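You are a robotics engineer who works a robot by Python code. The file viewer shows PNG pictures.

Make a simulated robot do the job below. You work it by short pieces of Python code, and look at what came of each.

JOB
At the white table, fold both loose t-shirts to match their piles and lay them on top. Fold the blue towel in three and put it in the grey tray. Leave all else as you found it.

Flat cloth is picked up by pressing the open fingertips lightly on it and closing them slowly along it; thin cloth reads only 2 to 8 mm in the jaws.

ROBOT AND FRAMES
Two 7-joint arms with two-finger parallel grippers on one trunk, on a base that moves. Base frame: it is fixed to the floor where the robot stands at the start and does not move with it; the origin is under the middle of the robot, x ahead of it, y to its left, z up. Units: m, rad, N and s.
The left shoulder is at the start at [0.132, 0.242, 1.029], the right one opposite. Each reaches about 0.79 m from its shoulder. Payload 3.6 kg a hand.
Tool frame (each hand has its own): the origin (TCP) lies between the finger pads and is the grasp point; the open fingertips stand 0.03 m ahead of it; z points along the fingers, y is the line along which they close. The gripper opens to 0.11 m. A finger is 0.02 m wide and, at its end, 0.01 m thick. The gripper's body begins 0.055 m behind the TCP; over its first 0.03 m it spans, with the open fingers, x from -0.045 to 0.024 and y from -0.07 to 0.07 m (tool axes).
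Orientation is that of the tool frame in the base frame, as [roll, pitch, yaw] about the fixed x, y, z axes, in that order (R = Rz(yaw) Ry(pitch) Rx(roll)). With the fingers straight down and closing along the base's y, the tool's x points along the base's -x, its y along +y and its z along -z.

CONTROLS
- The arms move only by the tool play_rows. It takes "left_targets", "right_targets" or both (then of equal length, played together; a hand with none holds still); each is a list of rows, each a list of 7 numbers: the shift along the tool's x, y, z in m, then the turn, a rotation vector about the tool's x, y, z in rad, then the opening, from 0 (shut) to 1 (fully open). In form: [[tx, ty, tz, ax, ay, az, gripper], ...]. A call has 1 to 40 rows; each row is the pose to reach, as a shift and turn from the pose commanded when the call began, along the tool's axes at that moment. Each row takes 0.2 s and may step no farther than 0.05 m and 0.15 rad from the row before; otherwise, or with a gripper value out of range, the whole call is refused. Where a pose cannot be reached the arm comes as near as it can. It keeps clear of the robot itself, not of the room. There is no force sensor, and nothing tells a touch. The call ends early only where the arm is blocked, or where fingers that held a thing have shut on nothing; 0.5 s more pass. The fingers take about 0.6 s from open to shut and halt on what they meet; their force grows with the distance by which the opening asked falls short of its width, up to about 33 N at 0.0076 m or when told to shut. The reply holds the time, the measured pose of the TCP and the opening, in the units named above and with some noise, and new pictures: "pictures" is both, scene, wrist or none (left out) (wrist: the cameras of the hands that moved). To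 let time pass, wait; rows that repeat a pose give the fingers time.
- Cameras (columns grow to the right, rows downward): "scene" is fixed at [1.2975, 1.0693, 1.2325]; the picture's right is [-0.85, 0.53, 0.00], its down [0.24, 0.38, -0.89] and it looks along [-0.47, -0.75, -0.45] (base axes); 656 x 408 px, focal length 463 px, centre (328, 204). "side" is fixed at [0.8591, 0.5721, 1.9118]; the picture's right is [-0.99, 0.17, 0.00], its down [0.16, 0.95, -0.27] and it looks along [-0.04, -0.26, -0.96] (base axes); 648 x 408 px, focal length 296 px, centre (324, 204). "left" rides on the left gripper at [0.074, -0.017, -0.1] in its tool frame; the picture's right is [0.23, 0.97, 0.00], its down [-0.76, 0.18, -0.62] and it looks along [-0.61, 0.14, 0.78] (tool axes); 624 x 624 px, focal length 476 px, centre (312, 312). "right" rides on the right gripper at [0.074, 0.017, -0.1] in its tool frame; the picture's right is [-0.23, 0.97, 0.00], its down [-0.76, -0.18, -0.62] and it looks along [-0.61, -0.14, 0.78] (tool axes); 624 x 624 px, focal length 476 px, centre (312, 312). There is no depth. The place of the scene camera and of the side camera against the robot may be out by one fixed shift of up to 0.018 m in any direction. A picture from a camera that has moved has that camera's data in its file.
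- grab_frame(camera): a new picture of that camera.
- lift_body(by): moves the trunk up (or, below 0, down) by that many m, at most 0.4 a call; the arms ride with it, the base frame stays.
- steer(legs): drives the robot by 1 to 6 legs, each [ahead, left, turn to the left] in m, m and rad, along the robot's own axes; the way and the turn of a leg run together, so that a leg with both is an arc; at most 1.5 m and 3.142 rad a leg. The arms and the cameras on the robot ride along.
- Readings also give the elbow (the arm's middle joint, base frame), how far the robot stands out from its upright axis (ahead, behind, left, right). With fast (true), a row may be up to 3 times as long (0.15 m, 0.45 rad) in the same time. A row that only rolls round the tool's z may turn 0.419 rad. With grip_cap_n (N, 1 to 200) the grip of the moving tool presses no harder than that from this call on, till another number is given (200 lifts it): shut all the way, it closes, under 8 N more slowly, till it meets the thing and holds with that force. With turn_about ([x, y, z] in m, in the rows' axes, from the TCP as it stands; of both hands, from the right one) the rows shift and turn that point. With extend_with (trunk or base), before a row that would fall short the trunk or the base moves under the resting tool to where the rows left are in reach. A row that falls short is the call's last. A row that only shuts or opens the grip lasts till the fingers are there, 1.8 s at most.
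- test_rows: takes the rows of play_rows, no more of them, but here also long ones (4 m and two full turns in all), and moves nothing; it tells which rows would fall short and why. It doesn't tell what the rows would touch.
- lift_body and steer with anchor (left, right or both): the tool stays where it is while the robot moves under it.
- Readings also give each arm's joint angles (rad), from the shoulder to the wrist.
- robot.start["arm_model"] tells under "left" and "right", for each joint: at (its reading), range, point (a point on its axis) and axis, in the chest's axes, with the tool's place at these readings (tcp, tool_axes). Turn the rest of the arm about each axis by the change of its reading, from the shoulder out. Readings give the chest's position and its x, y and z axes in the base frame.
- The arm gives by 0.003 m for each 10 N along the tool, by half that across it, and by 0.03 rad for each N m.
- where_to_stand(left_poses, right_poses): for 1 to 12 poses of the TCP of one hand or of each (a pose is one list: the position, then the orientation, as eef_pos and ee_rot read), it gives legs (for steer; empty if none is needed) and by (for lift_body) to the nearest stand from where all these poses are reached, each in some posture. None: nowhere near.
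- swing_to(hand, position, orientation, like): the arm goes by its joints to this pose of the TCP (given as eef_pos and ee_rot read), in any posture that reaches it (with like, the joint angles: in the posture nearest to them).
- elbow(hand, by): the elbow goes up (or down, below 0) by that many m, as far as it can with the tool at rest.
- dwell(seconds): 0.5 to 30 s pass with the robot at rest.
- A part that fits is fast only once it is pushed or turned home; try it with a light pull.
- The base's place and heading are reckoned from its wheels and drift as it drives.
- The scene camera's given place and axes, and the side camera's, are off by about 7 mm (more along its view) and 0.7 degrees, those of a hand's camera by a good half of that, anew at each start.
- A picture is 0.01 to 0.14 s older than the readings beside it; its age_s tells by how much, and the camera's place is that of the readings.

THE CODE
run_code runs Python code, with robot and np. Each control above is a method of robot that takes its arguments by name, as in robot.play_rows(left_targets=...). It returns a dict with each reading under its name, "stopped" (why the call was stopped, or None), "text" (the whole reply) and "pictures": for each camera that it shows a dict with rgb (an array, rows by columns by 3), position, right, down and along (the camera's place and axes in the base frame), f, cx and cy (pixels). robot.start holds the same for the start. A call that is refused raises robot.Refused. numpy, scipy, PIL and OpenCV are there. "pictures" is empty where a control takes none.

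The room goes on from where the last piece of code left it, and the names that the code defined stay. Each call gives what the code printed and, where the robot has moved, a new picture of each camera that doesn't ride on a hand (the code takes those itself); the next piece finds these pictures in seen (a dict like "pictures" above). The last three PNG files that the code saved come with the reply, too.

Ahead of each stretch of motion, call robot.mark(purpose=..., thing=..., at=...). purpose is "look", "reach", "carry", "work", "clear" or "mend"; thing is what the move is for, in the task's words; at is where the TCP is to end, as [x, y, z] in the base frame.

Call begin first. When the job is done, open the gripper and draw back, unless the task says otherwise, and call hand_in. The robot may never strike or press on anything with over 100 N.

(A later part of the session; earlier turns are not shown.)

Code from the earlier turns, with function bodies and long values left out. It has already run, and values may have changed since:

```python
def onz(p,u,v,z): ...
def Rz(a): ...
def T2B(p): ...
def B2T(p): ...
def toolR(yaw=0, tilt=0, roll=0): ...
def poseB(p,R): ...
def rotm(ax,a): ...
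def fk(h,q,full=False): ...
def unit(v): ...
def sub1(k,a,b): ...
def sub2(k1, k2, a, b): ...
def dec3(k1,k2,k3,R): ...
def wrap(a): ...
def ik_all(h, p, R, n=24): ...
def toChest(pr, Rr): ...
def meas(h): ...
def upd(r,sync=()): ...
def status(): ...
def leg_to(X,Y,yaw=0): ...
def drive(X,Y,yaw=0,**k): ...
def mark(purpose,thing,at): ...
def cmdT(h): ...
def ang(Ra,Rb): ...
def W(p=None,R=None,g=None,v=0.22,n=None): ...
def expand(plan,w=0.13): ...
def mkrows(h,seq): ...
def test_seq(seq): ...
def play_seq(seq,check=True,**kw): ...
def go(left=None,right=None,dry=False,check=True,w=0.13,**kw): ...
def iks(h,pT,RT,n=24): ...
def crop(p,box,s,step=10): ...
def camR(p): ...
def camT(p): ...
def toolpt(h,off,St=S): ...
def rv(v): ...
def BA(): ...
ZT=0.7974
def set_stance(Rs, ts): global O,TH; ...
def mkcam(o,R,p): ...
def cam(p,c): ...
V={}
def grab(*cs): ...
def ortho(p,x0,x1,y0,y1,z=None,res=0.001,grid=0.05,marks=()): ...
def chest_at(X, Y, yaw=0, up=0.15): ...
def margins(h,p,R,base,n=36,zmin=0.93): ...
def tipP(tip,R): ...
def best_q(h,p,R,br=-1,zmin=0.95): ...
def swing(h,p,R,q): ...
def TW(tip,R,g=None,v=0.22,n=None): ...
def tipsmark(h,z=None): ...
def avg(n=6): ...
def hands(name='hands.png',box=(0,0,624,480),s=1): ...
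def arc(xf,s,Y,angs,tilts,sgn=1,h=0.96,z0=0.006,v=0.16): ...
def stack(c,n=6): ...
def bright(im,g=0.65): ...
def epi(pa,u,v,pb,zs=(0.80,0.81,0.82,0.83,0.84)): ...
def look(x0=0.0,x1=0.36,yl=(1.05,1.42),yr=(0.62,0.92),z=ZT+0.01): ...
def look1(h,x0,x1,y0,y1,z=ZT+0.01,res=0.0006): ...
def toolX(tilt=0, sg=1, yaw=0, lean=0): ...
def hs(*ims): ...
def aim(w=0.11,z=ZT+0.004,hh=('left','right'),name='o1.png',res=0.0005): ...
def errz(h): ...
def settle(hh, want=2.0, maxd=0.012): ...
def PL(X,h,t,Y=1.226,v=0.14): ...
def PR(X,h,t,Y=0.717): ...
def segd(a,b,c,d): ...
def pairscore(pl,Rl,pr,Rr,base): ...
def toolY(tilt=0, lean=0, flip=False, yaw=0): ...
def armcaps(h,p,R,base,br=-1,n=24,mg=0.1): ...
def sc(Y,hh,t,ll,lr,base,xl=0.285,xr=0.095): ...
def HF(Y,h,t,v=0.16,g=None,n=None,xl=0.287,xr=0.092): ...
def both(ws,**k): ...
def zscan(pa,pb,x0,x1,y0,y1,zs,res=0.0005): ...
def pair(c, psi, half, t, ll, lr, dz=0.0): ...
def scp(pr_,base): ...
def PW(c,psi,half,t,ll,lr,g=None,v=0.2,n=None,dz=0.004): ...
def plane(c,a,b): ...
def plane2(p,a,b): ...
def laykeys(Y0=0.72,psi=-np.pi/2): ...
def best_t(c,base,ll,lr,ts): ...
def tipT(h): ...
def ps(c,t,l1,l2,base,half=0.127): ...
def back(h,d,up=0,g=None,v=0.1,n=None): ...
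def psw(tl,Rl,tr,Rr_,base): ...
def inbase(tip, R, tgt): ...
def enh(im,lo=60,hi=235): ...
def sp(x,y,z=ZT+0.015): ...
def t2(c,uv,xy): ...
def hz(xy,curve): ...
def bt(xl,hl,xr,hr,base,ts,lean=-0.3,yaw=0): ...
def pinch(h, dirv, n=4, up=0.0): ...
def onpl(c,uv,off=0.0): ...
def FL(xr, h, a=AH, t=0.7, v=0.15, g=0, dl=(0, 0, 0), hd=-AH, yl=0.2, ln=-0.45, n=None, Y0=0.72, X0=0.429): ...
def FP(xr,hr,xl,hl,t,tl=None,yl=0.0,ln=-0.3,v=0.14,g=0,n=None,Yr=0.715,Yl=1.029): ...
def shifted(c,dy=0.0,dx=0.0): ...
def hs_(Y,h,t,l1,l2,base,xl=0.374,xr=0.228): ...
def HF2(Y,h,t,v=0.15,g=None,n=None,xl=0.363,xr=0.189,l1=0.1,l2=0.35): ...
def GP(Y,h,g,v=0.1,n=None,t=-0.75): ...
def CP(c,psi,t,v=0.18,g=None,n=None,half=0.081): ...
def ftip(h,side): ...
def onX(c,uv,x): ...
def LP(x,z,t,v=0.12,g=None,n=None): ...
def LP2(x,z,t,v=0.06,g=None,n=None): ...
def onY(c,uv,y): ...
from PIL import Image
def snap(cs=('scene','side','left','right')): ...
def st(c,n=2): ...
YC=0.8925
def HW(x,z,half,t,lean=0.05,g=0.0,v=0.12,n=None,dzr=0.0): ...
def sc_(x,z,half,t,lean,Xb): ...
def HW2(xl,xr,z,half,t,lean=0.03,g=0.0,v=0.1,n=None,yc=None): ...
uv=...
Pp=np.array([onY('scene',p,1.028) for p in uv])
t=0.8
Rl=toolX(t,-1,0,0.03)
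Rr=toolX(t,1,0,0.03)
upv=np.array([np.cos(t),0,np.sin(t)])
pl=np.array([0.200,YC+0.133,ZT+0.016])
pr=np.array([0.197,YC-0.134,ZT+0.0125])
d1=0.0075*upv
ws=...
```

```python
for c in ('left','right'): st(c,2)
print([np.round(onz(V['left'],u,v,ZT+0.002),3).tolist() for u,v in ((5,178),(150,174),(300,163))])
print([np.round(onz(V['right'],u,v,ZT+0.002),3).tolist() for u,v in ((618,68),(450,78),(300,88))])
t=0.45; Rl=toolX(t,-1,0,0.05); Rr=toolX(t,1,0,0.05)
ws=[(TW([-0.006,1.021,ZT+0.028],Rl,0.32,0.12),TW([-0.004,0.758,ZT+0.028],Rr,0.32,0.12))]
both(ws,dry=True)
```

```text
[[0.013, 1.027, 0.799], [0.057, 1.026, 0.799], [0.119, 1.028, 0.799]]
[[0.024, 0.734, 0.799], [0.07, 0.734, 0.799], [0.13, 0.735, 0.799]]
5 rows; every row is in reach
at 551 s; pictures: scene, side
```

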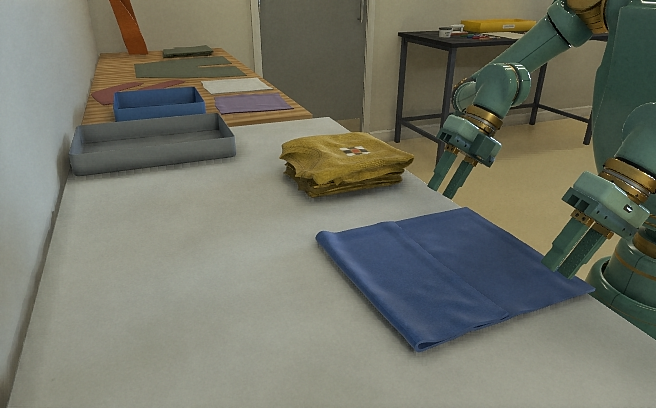

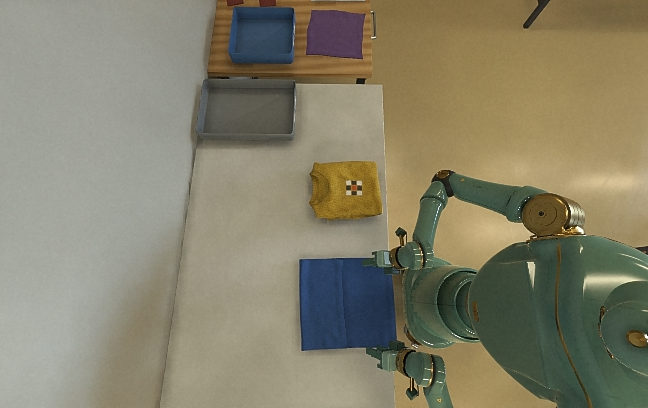

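```python
mark('reach','blue towel',[-0.012,1.013,0.825])
both([(TW([-0.006,1.013,ZT+0.026],Rl,0.32,0.12),TW([-0.004,0.748,ZT+0.026],Rr,0.32,0.12))])
status()
for c in ('left','right'): st(c,3)
a=np.array(bright(np.array(crop(V['left'],(170,90,470,330),3,20))))
b=np.array(bright(np.array(crop(V['right'],(170,50,470,290),3,20))))
Image.fromarray(np.hstack([a,b])).save('c.png')
```

```text
left T [-0.0195  1.0145  0.8506] err [-0.4  0.1  0.2] z [ 0.43 -0.05 -0.9 ] y [0.9  0.   0.44] gap 0.0358 q [ 0.58  0.54 -1.06  2.32  1.05 -2.21  0.4 ]
right T [-0.0172  0.7456  0.8499] err [-0.3 -0.9 -0.5] z [ 0.44  0.06 -0.9 ] y [-0.9   0.   -0.44] gap 0.0356 q [ 0.51  0.72 -0.95  2.38  1.02 -2.05  0.26]
base T [-0.3931  0.9048] 0.003 chest [-0.3361  0.9051  1.1841] pitch 0.151 t 552.2
at 552 s; pictures: scene, side, c.png
```

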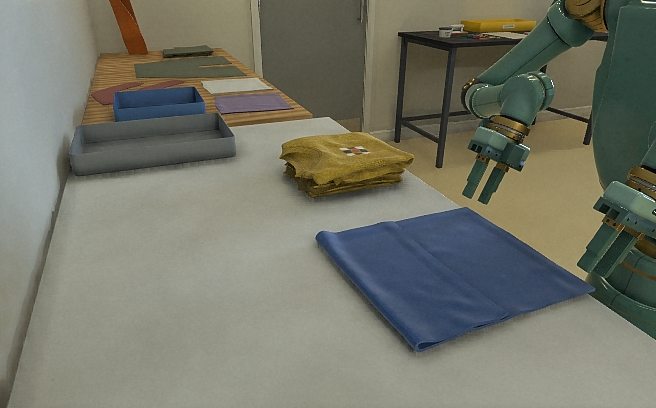

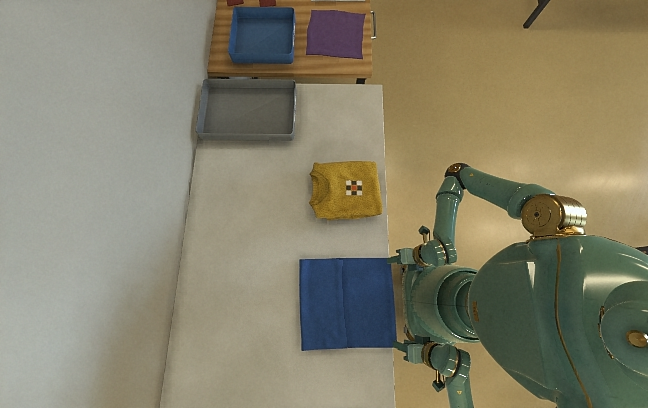

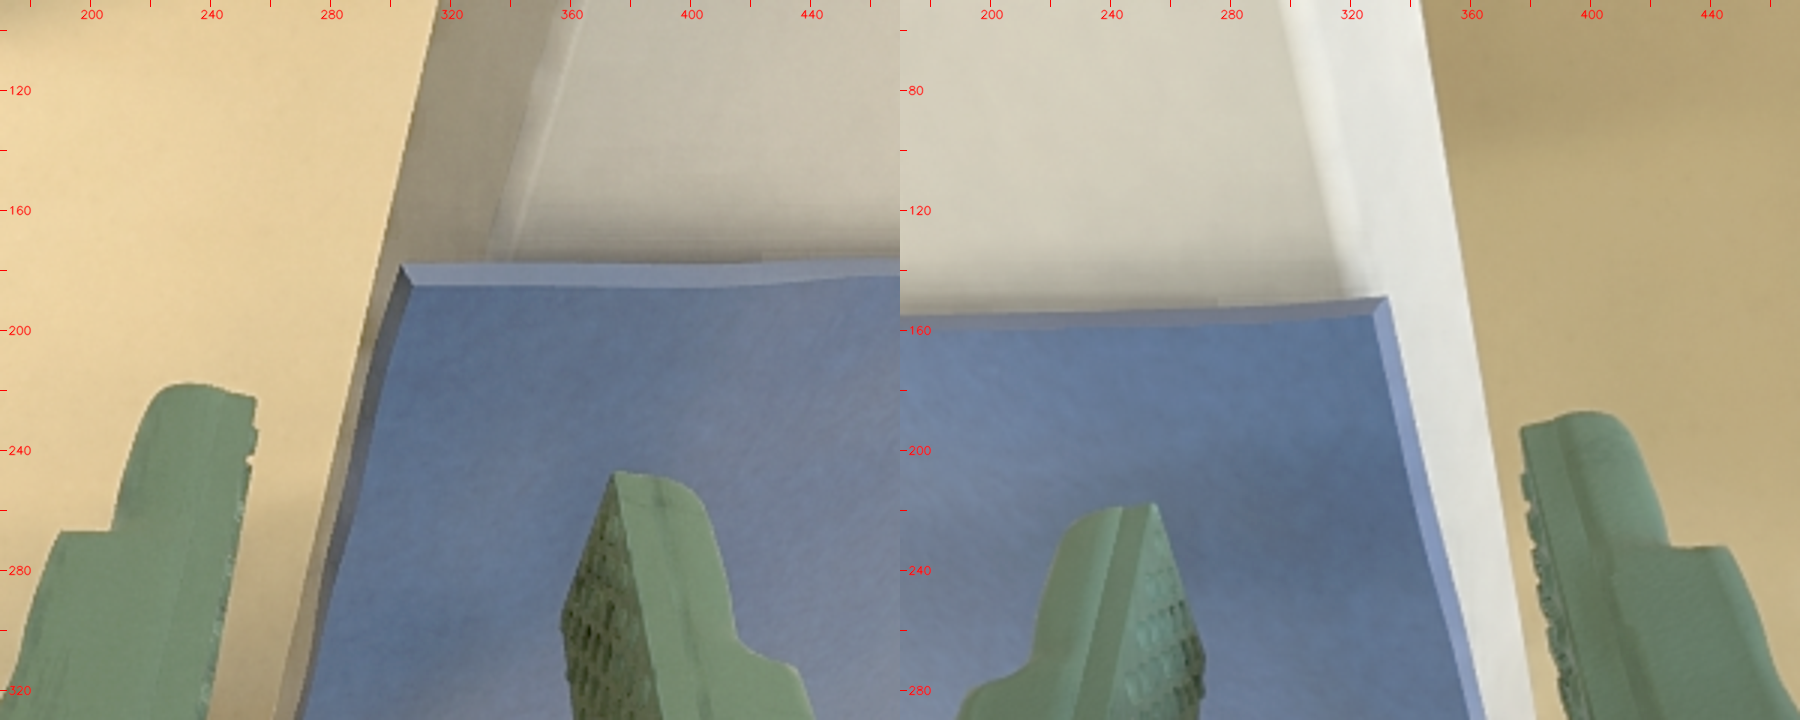

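```python
for dz in (0.0,0.002):
    print('L corner',np.round(onz(V['left'],303,178,ZT+dz),4),'edge',np.round(onz(V['left'],337,176,ZT+dz),4),np.round(onz(V['left'],360,92,ZT+dz),4))
for dz in (0.0,-0.0015):
    print('R corner',np.round(onz(V['right'],332.5,149,ZT+dz),4),'edge',np.round(onz(V['right'],321,148,ZT+dz),4),np.round(onz(V['right'],300,52,ZT+dz),4))
```

```text
L corner [0.0004 1.0274 0.7974] edge [0.0136 1.0282 0.7974] [0.0132 1.0568 0.7974]
L corner [-0.0008  1.0285  0.7994] edge [0.0122 1.0293 0.7994] [0.0119 1.0574 0.7994]
R corner [0.0004 0.7324 0.7974] edge [0.0045 0.732  0.7974] [0.0043 0.7027 0.7974]
R corner [0.0012 0.7331 0.7959] edge [0.0054 0.7327 0.7959] [0.0052 0.7031 0.7959]
at 552 s; pictures: none, as the robot has not moved
```

```python
yv=np.array([np.cos(t),0,np.sin(t)])
pl=np.array([0.005,1.0135,ZT+0.0005]); pr=np.array([0.0035,0.7475,ZT-0.001])
both([(TW(pl,Rl,0.32,0.05),TW(pr,Rr,0.32,0.05))])
status()
for c in ('left','right'): st(c,2)
a=np.array(bright(np.array(crop(V['left'],(170,130,470,370),3,20))))
b=np.array(bright(np.array(crop(V['right'],(170,90,470,330),3,20))))
Image.fromarray(np.hstack([a,b])).save('c.png')
```

```text
left T [-0.0081  1.0149  0.8245] err [-0.1 -0.1 -0.4] z [ 0.44 -0.05 -0.9 ] y [0.9  0.   0.44] gap 0.0358 q [ 0.58  0.55 -1.08  2.23  0.94 -2.05  0.3 ]
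right T [-0.0096  0.7451  0.8224] err [-0.2 -0.9 -1. ] z [ 0.44  0.05 -0.9 ] y [-0.9   0.   -0.44] gap 0.0356 q [ 0.49  0.72 -0.97  2.3   0.91 -1.91  0.18]
base T [-0.3931  0.9048] 0.003 chest [-0.3362  0.9051  1.1841] pitch 0.151 t 553.2
at 553 s; pictures: scene, side, c.png
```

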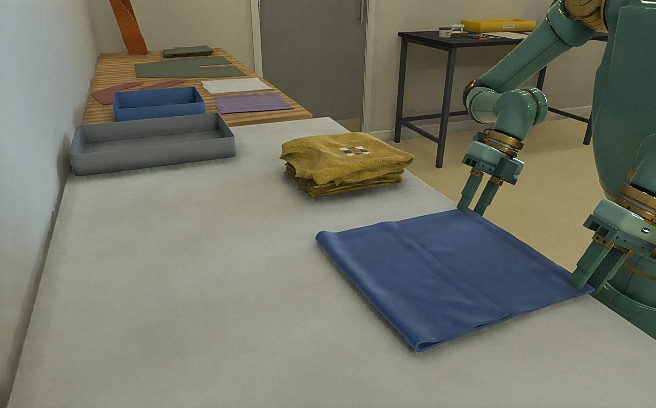

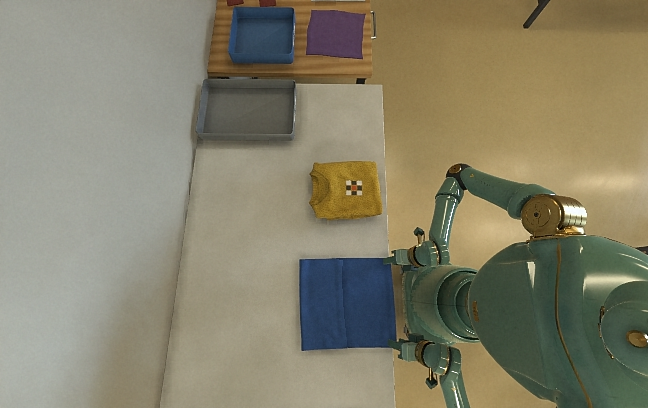

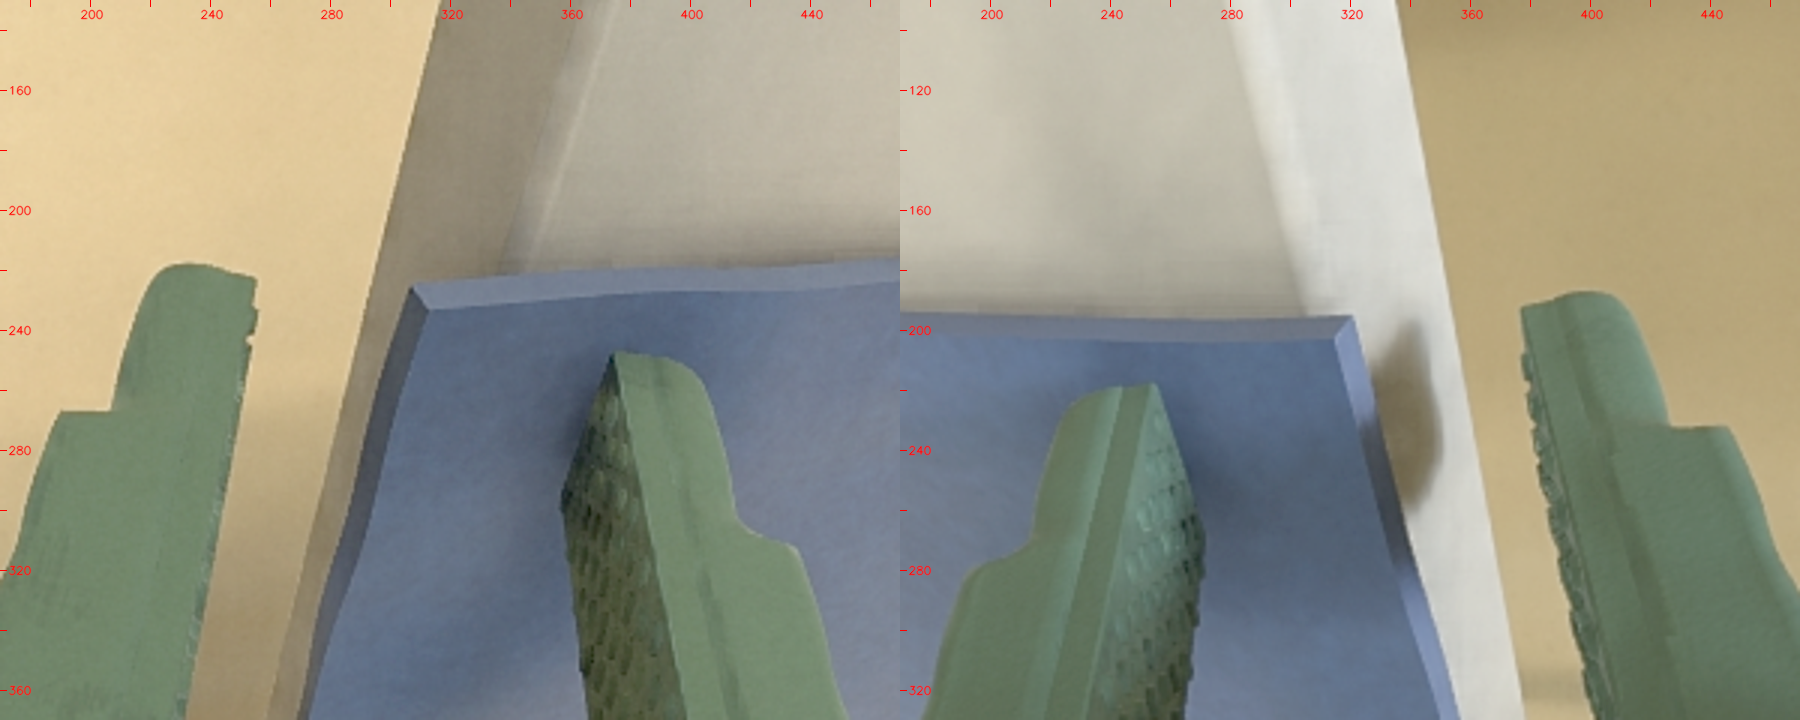

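```python
def cw(g,up):
    d=(0.32-max(g,0.027))*0.11/2
    return (TW(pl+d*yv+[0,0,up],Rl,g,n=3),TW(pr+d*yv+[0,0,up],Rr,g,n=3))
both([cw(0.17,0.001),cw(0.0,0.003)])
status()
for c in ('left','right'): st(c,2)
a=np.array(bright(np.array(crop(V['left'],(170,130,470,370),3,20))))
b=np.array(bright(np.array(crop(V['right'],(170,90,470,330),3,20))))
Image.fromarray(np.hstack([a,b])).save('c.png')
```

```text
left T [0.0066 1.0152 0.8345] err [ 0.1  0.2 -0.4] z [ 0.44 -0.05 -0.9 ] y [0.9  0.   0.44] gap 0.0028 q [ 0.62  0.54 -1.06  2.2   0.99 -2.06  0.29]
right T [-0.0055  0.7453  0.8261] err [-10.5   1.1  -7.3] z [ 0.4   0.05 -0.92] y [-0.92  0.   -0.4 ] gap 0.0088 q [ 0.52  0.7  -0.96  2.27  1.01 -1.95  0.18]
base T [-0.3931  0.9048] 0.003 chest [-0.3378  0.9043  1.1842] pitch 0.149 t 555.5
at 556 s; pictures: scene, side, c.png
```

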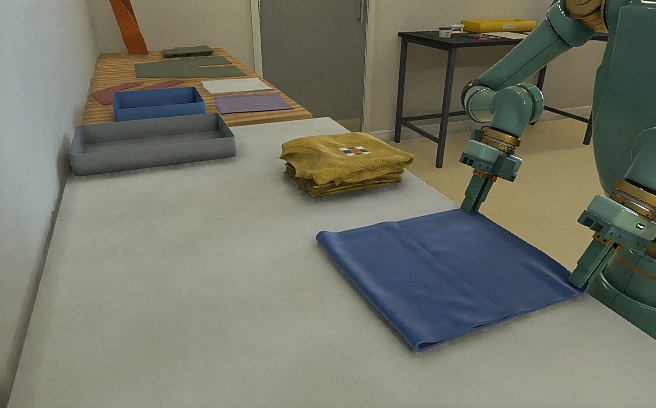

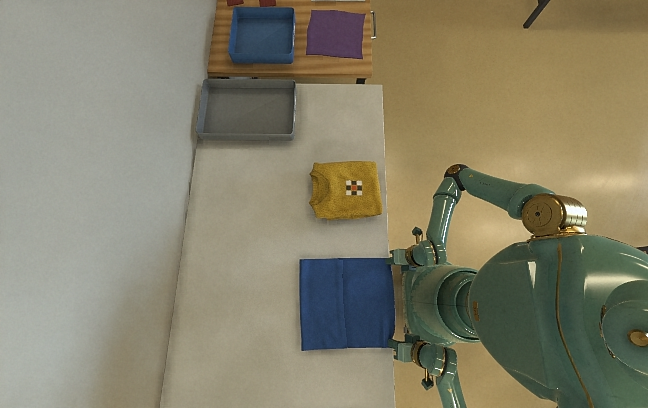

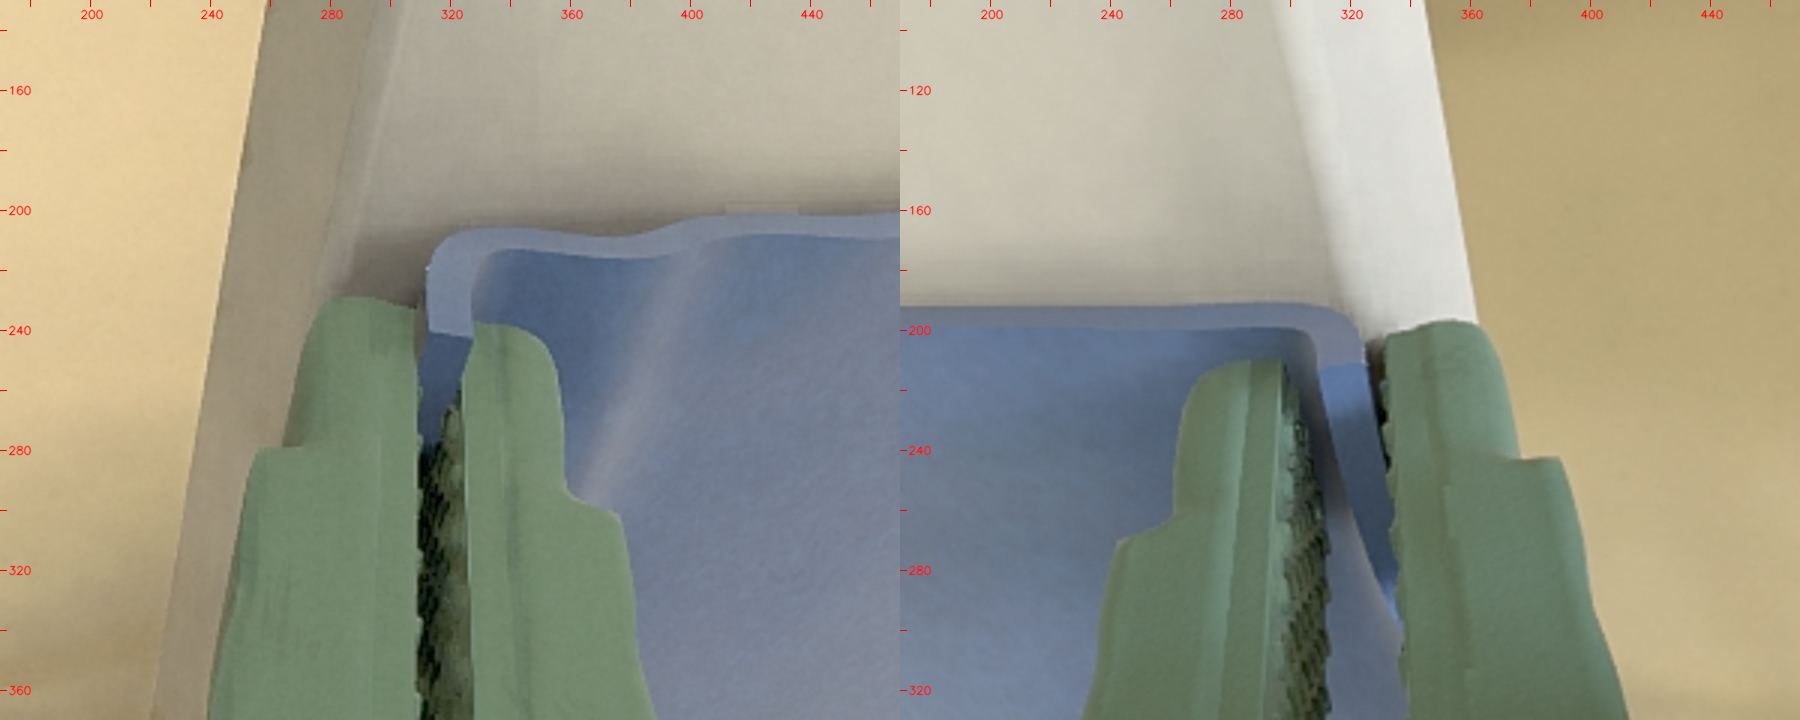

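```python
mark('mend','blue towel',[-0.008,0.7455,0.827])
go(right=[W(np.array([-0.008,0.7455,0.8268]),Rr,0.0,n=3)])
status()
for c in ('left','right'): st(c,2)
a=np.array(bright(np.array(crop(V['left'],(170,130,470,370),3,20))))
b=np.array(bright(np.array(crop(V['right'],(170,90,470,330),3,20))))
Image.fromarray(np.hstack([a,b])).save('c.png')
```

```text
left T [0.0079 1.0162 0.8335] err [ 1.6  0.9 -1.4] z [ 0.43 -0.05 -0.9 ] y [0.9  0.   0.44] gap 0.0028 q [ 0.62  0.54 -1.06  2.2   0.99 -2.06  0.28]
right T [-0.0076  0.7448  0.8269] err [ 0.3 -0.7  0.1] z [ 0.43  0.05 -0.9 ] y [-0.9   0.   -0.43] gap 0.0028 q [ 0.5   0.71 -0.96  2.3   0.94 -1.93  0.18]
base T [-0.3929  0.9049] 0.003 chest [-0.3362  0.9053  1.1842] pitch 0.151 t 556.7
at 557 s; pictures: scene, side, c.png
```

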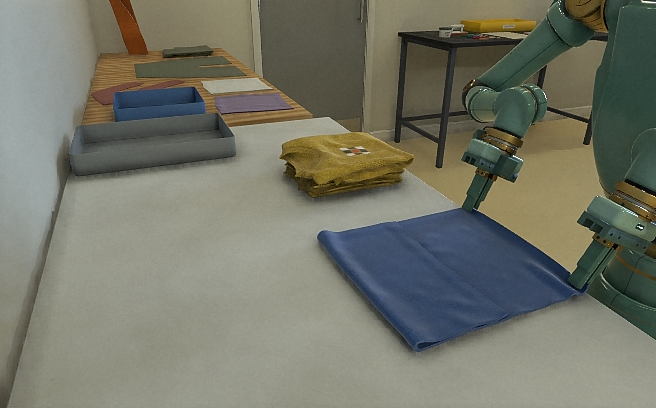

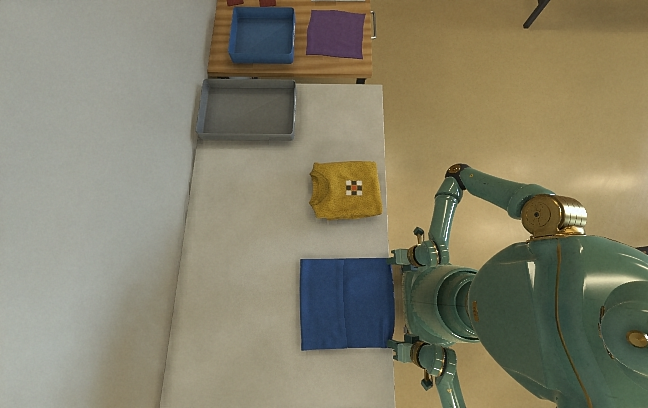

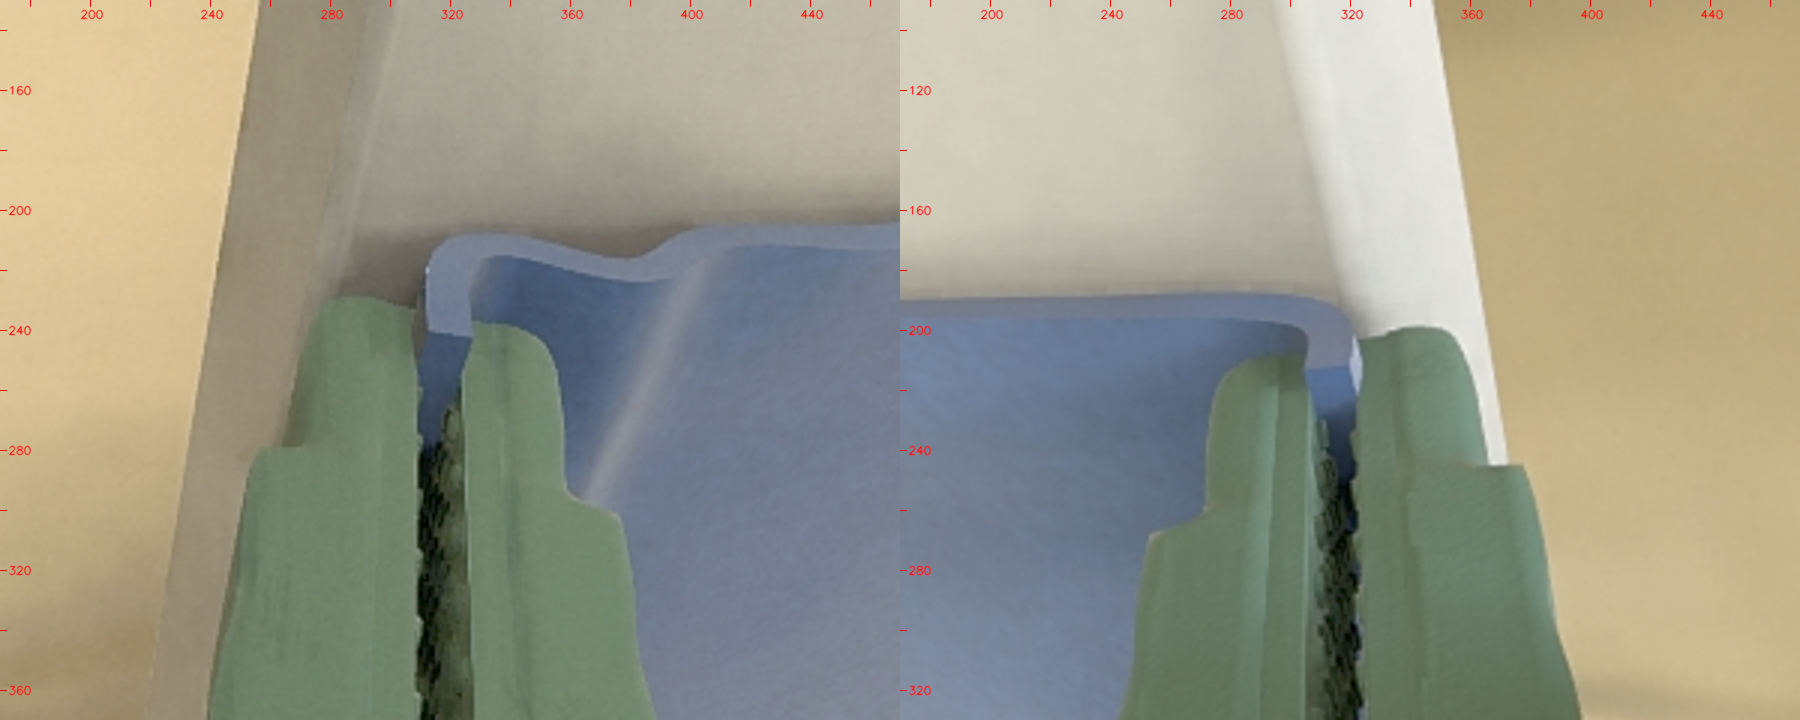

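```python
def FW(xl,xr,h,t,g=0.0,v=0.1,n=None,yl=1.0135,yr=0.7475):
    return (TW([xl,yl,ZT+h],toolX(t,-1,0,0.04),g,v,n),TW([xr,yr,ZT+h],toolX(t,1,0,0.04),g,v,n))
ws=[FW(0.022,0.008,0.025,0.42,v=0.06),FW(0.055,0.05,0.07,0.3),FW(0.098,0.10,0.108,0.1)]
both(ws,dry=True)
mark('work','blue towel',[0.295,1.015,0.853])
both(ws)
drive(-0.283,0.9048,0.003)
status()
for c in ('scene','side'): st(c,3)
Image.fromarray(np.array(bright(np.array(crop(V['scene'],(280,130,600,380),4,20))))).save('c.png')
hands(box=(0,0,624,480))
```

```text
10 rows; every row is in reach
left T [0.206  1.0169 0.9346] err [0. 0. 0.] z [ 0.1  -0.05 -0.99] y [0.99 0.01 0.1 ] gap 0.0025 q [ 1.09  0.42 -0.95  1.82  1.91 -2.44  0.44]
right T [0.208  0.7473 0.9345] err [0. 0. 0.] z [ 0.1   0.04 -0.99] y [-1.   -0.01 -0.1 ] gap 0.0025 q [ 1.07  0.56 -0.9   1.87  1.93 -2.39  0.33]
base T [-0.2799  0.9081] 0.005 chest [-0.2249  0.9063  1.184 ] pitch 0.152 t 561.9
at 563 s; pictures: scene, side, c.png, hands.png
```

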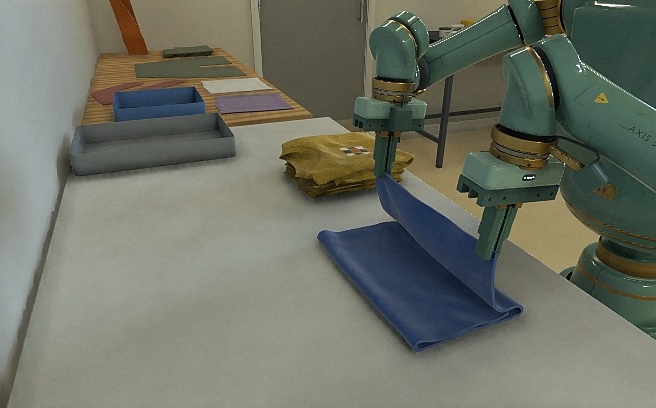

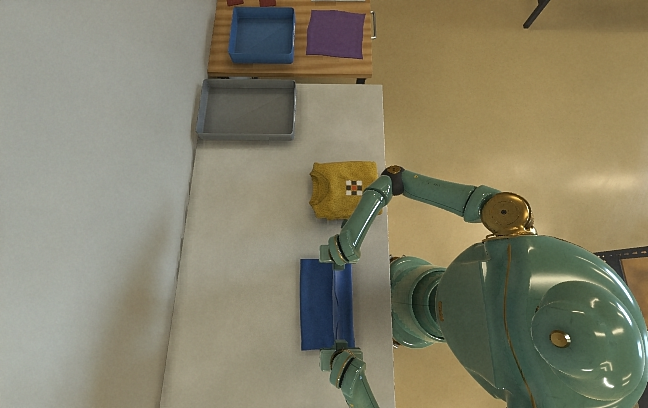

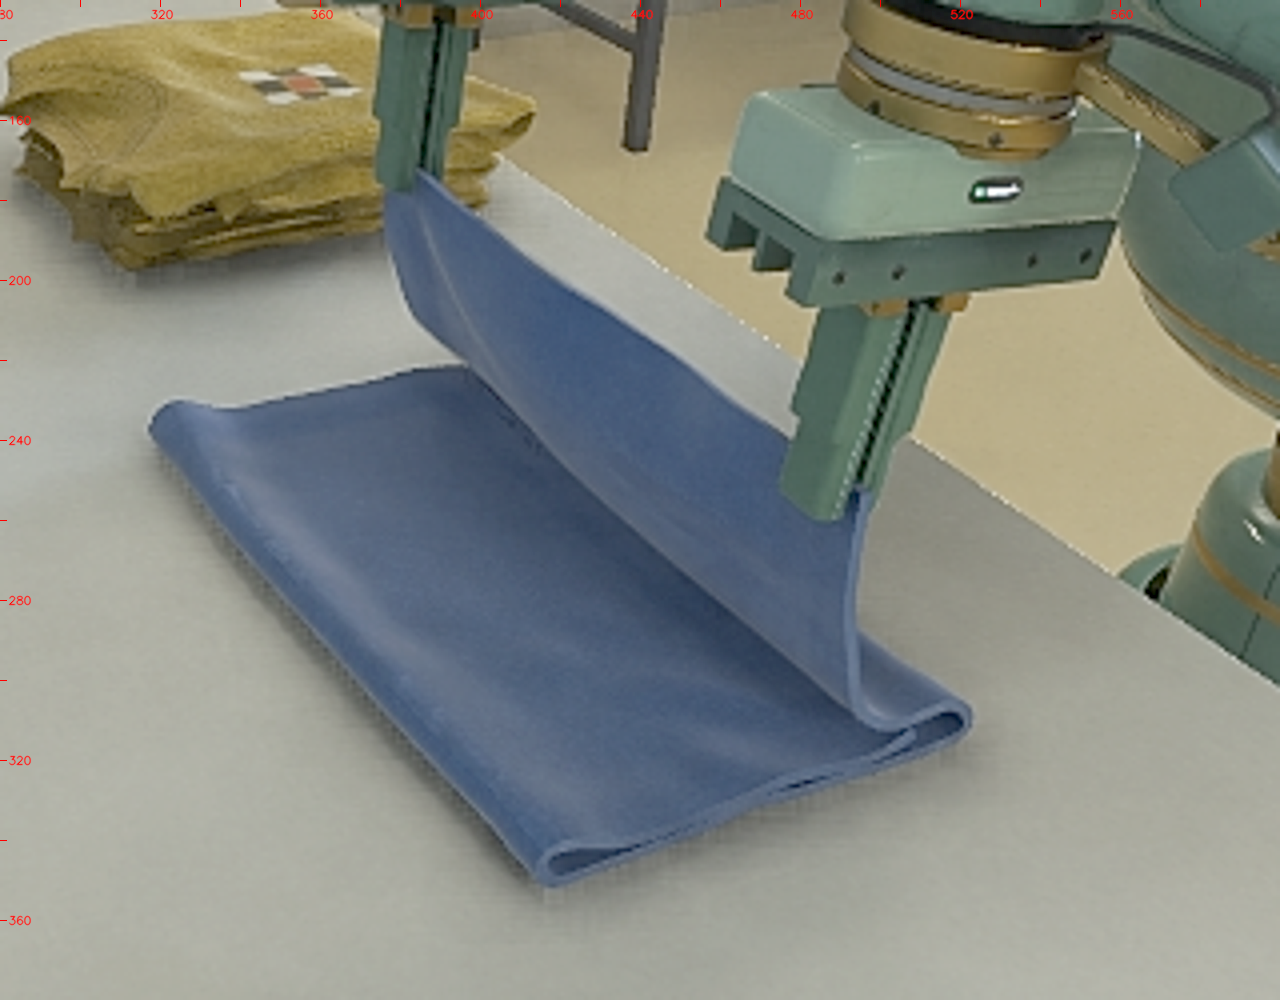

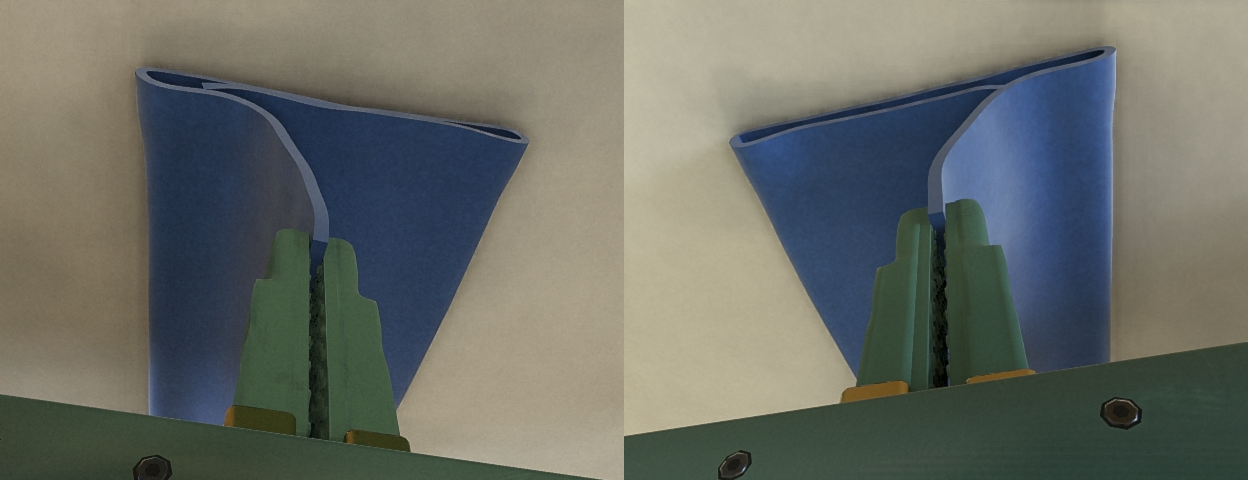

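```python
for c in ('left','right'): st(c,2)
print('L loopB',np.round(onz(V['left'],137,73,ZT+0.008),3),'EA',np.round(onz(V['left'],203,86,ZT+0.008),3),'loopA',np.round(onz(V['left'],528,141,ZT+0.008),3),'mid',np.round(onz(V['left'],380,110,ZT+0.004),3))
print('R loopB',np.round(onz(V['right'],491,49,ZT+0.008),3),'loopA',np.round(onz(V['right'],106,142,ZT+0.008),3),'mid bottom',np.round(onz(V['right'],280,97,ZT+0.002),3),'mid flapA',np.round(onz(V['right'],280,105,ZT+0.006),3))
Image.fromarray(np.array(bright(ortho(V['side'],0.05,0.4,0.68,1.1,z=ZT+0.008,res=0.0005)))).save('o.png')
```

```text
L loopB [0.139 1.029 0.805] EA [0.166 1.03  0.805] loopA [0.325 1.037 0.805] mid [0.248 1.035 0.801]
R loopB [0.143 0.734 0.805] loopA [0.328 0.74  0.805] mid bottom [0.236 0.738 0.799] mid flapA [0.236 0.74  0.803]
at 563 s; pictures: o.png
```

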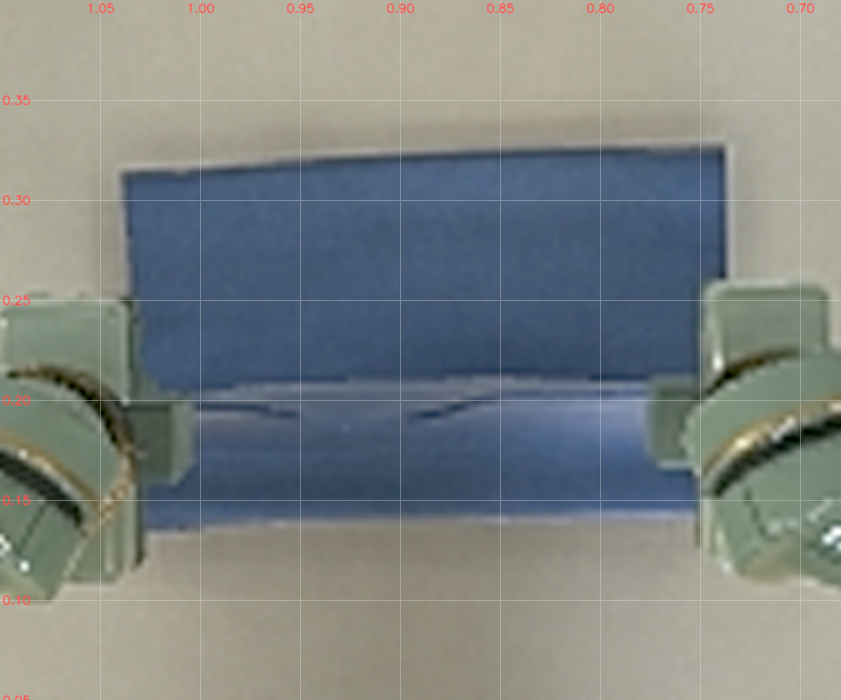

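```python
uv=[(495.5,253),(494.5,262),(492.8,282),(493,300),(496,308),(503,311.5),(510,309),(518,306),(521.8,309.5),(518,314.5),(500,320)]
Pp=np.array([onY('scene',p,1.028) for p in uv]); print(np.round(Pp,3).tolist()); print(np.round(np.cumsum(np.linalg.norm(np.diff(Pp,axis=0),axis=1)),3))
print(tipT('left'))
```

```text
[[0.204, 1.028, 0.915], [0.203, 1.028, 0.901], [0.199, 1.028, 0.87], [0.193, 1.028, 0.84], [0.185, 1.028, 0.824], [0.171, 1.028, 0.814], [0.159, 1.028, 0.815], [0.146, 1.028, 0.816], [0.137, 1.028, 0.807], [0.142, 1.028, 0.8], [0.173, 1.028, 0.8]]
[0.013 0.045 0.076 0.093 0.11  0.122 0.136 0.148 0.157 0.188]
[0.2091 1.0155 0.9048]
at 563 s; pictures: none, as the robot has not moved
```

```python
ws=[FW(0.252,0.256,0.078,-0.1,yl=1.018,yr=0.750),FW(0.283,0.291,0.045,-0.25,yl=1.020,yr=0.753,v=0.08),FW(0.296,0.305,0.027,-0.32,yl=1.021,yr=0.754,v=0.05)]
both(ws)
status()
for c in ('scene','side'): st(c,3)
Image.fromarray(np.array(bright(np.array(crop(V['scene'],(280,170,600,380),4,20))))).save('c.png')
hands(box=(0,0,624,480))
```

```text
left T [0.3043 1.0227 0.8534] err [-1.   0.7  0.5] z [-0.31 -0.04 -0.95] y [ 0.95 -0.   -0.31] gap 0.0025 q [ 1.35 -0.08 -0.84  0.36  1.64 -2.17 -0.47]
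right T [0.3145 0.7525 0.8535] err [ 0.  -0.3  0.6] z [-0.31  0.04 -0.95] y [-0.95  0.    0.31] gap 0.0025 q [ 1.39 -0.04 -0.87  0.26  1.65 -2.12 -0.6 ]
base T [-0.2802  0.9081] 0.005 chest [-0.2259  0.9063  1.1841] pitch 0.151 t 565.5
at 566 s; pictures: scene, side, c.png, hands.png
```

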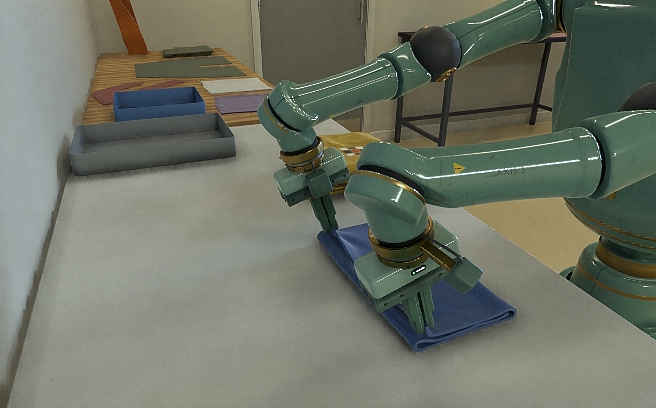

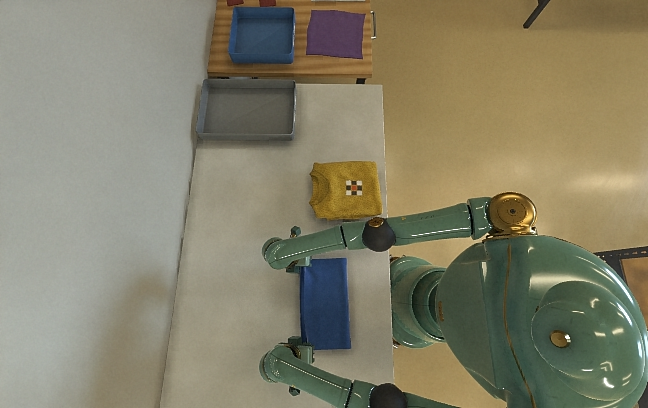

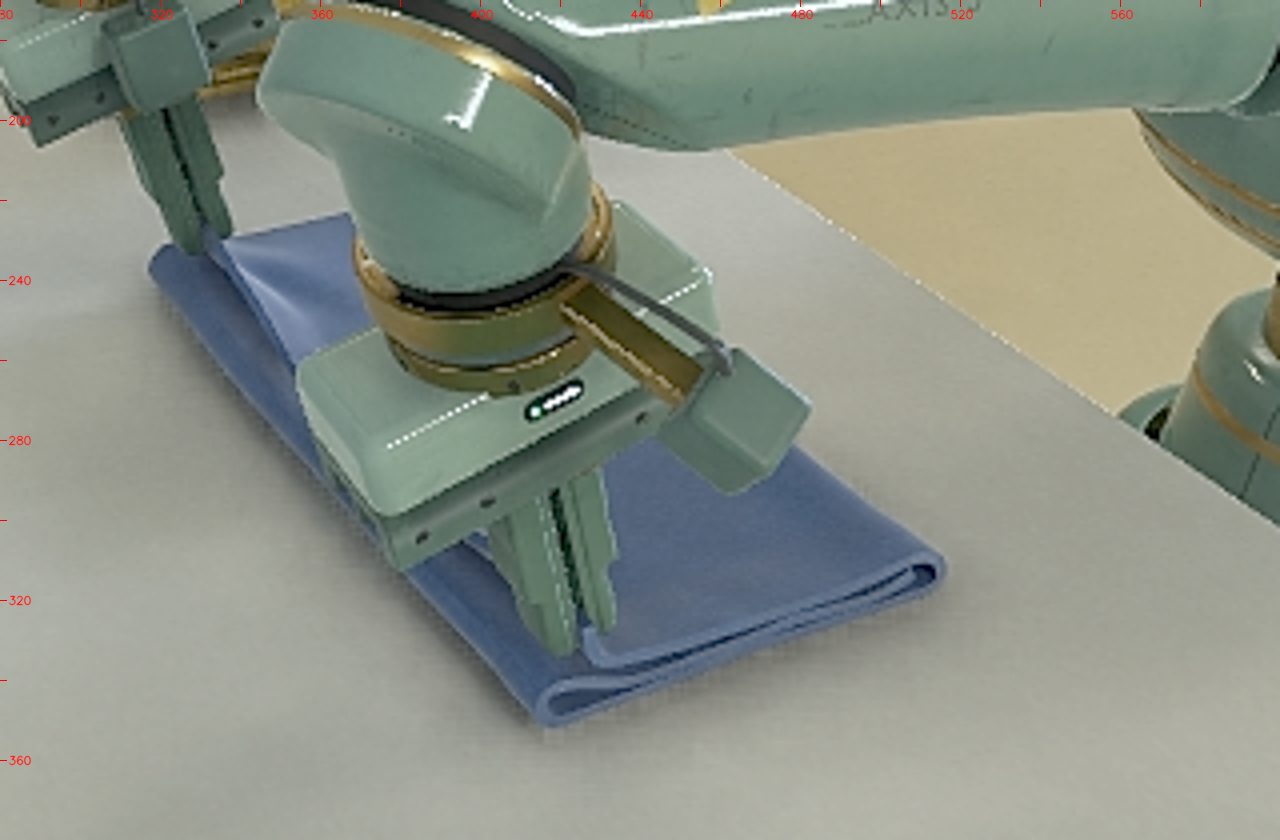

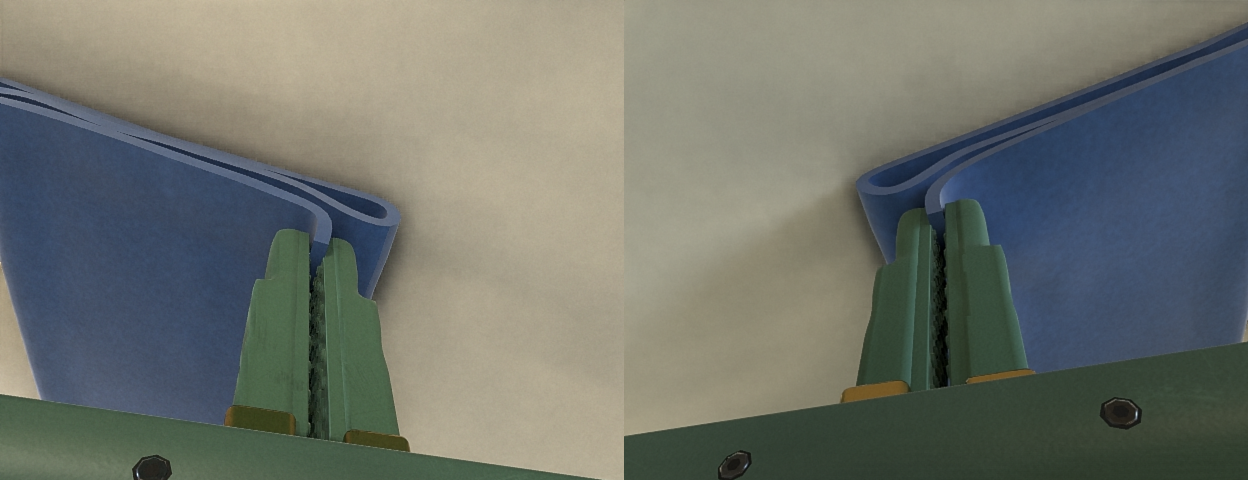

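```python
mark('clear','blue towel',[0.27,1.02,0.93])
both([FW(0.298,0.307,0.033,-0.30,g=0.22,n=2,yl=1.021,yr=0.754),FW(0.30,0.305,0.06,-0.2,g=0.3,v=0.1,yl=1.022,yr=0.752),FW(0.20,0.19,0.12,0.25,g=0.36,v=0.2,yl=1.02,yr=0.70)])
status()
for c in ('scene','side'): st(c,3)
Image.fromarray(np.array(bright(np.array(crop(V['scene'],(280,170,600,380),4,20))))).save('c.png')
Image.fromarray(np.array(bright(ortho(V['side'],0.05,0.4,0.68,1.1,z=ZT+0.01,res=0.0005)))).save('o.png')
```

```text
left T [0.1914 1.0206 0.9479] err [-1.3 -0.4  1.5] z [ 0.25 -0.04 -0.97] y [0.97 0.   0.25] gap 0.0395 q [ 1.04  0.45 -0.92  2.    1.81 -2.46  0.51]
right T [0.181  0.6983 0.947 ] err [-1.7 -0.2  0.6] z [ 0.25  0.04 -0.97] y [-0.97  0.   -0.25] gap 0.0395 q [ 0.91  0.73 -0.75  2.12  1.82 -2.35  0.29]
base T [-0.2801  0.908 ] 0.005 chest [-0.2259  0.9061  1.1836] pitch 0.151 t 568.4
at 568 s; pictures: scene, side, c.png, o.png
```

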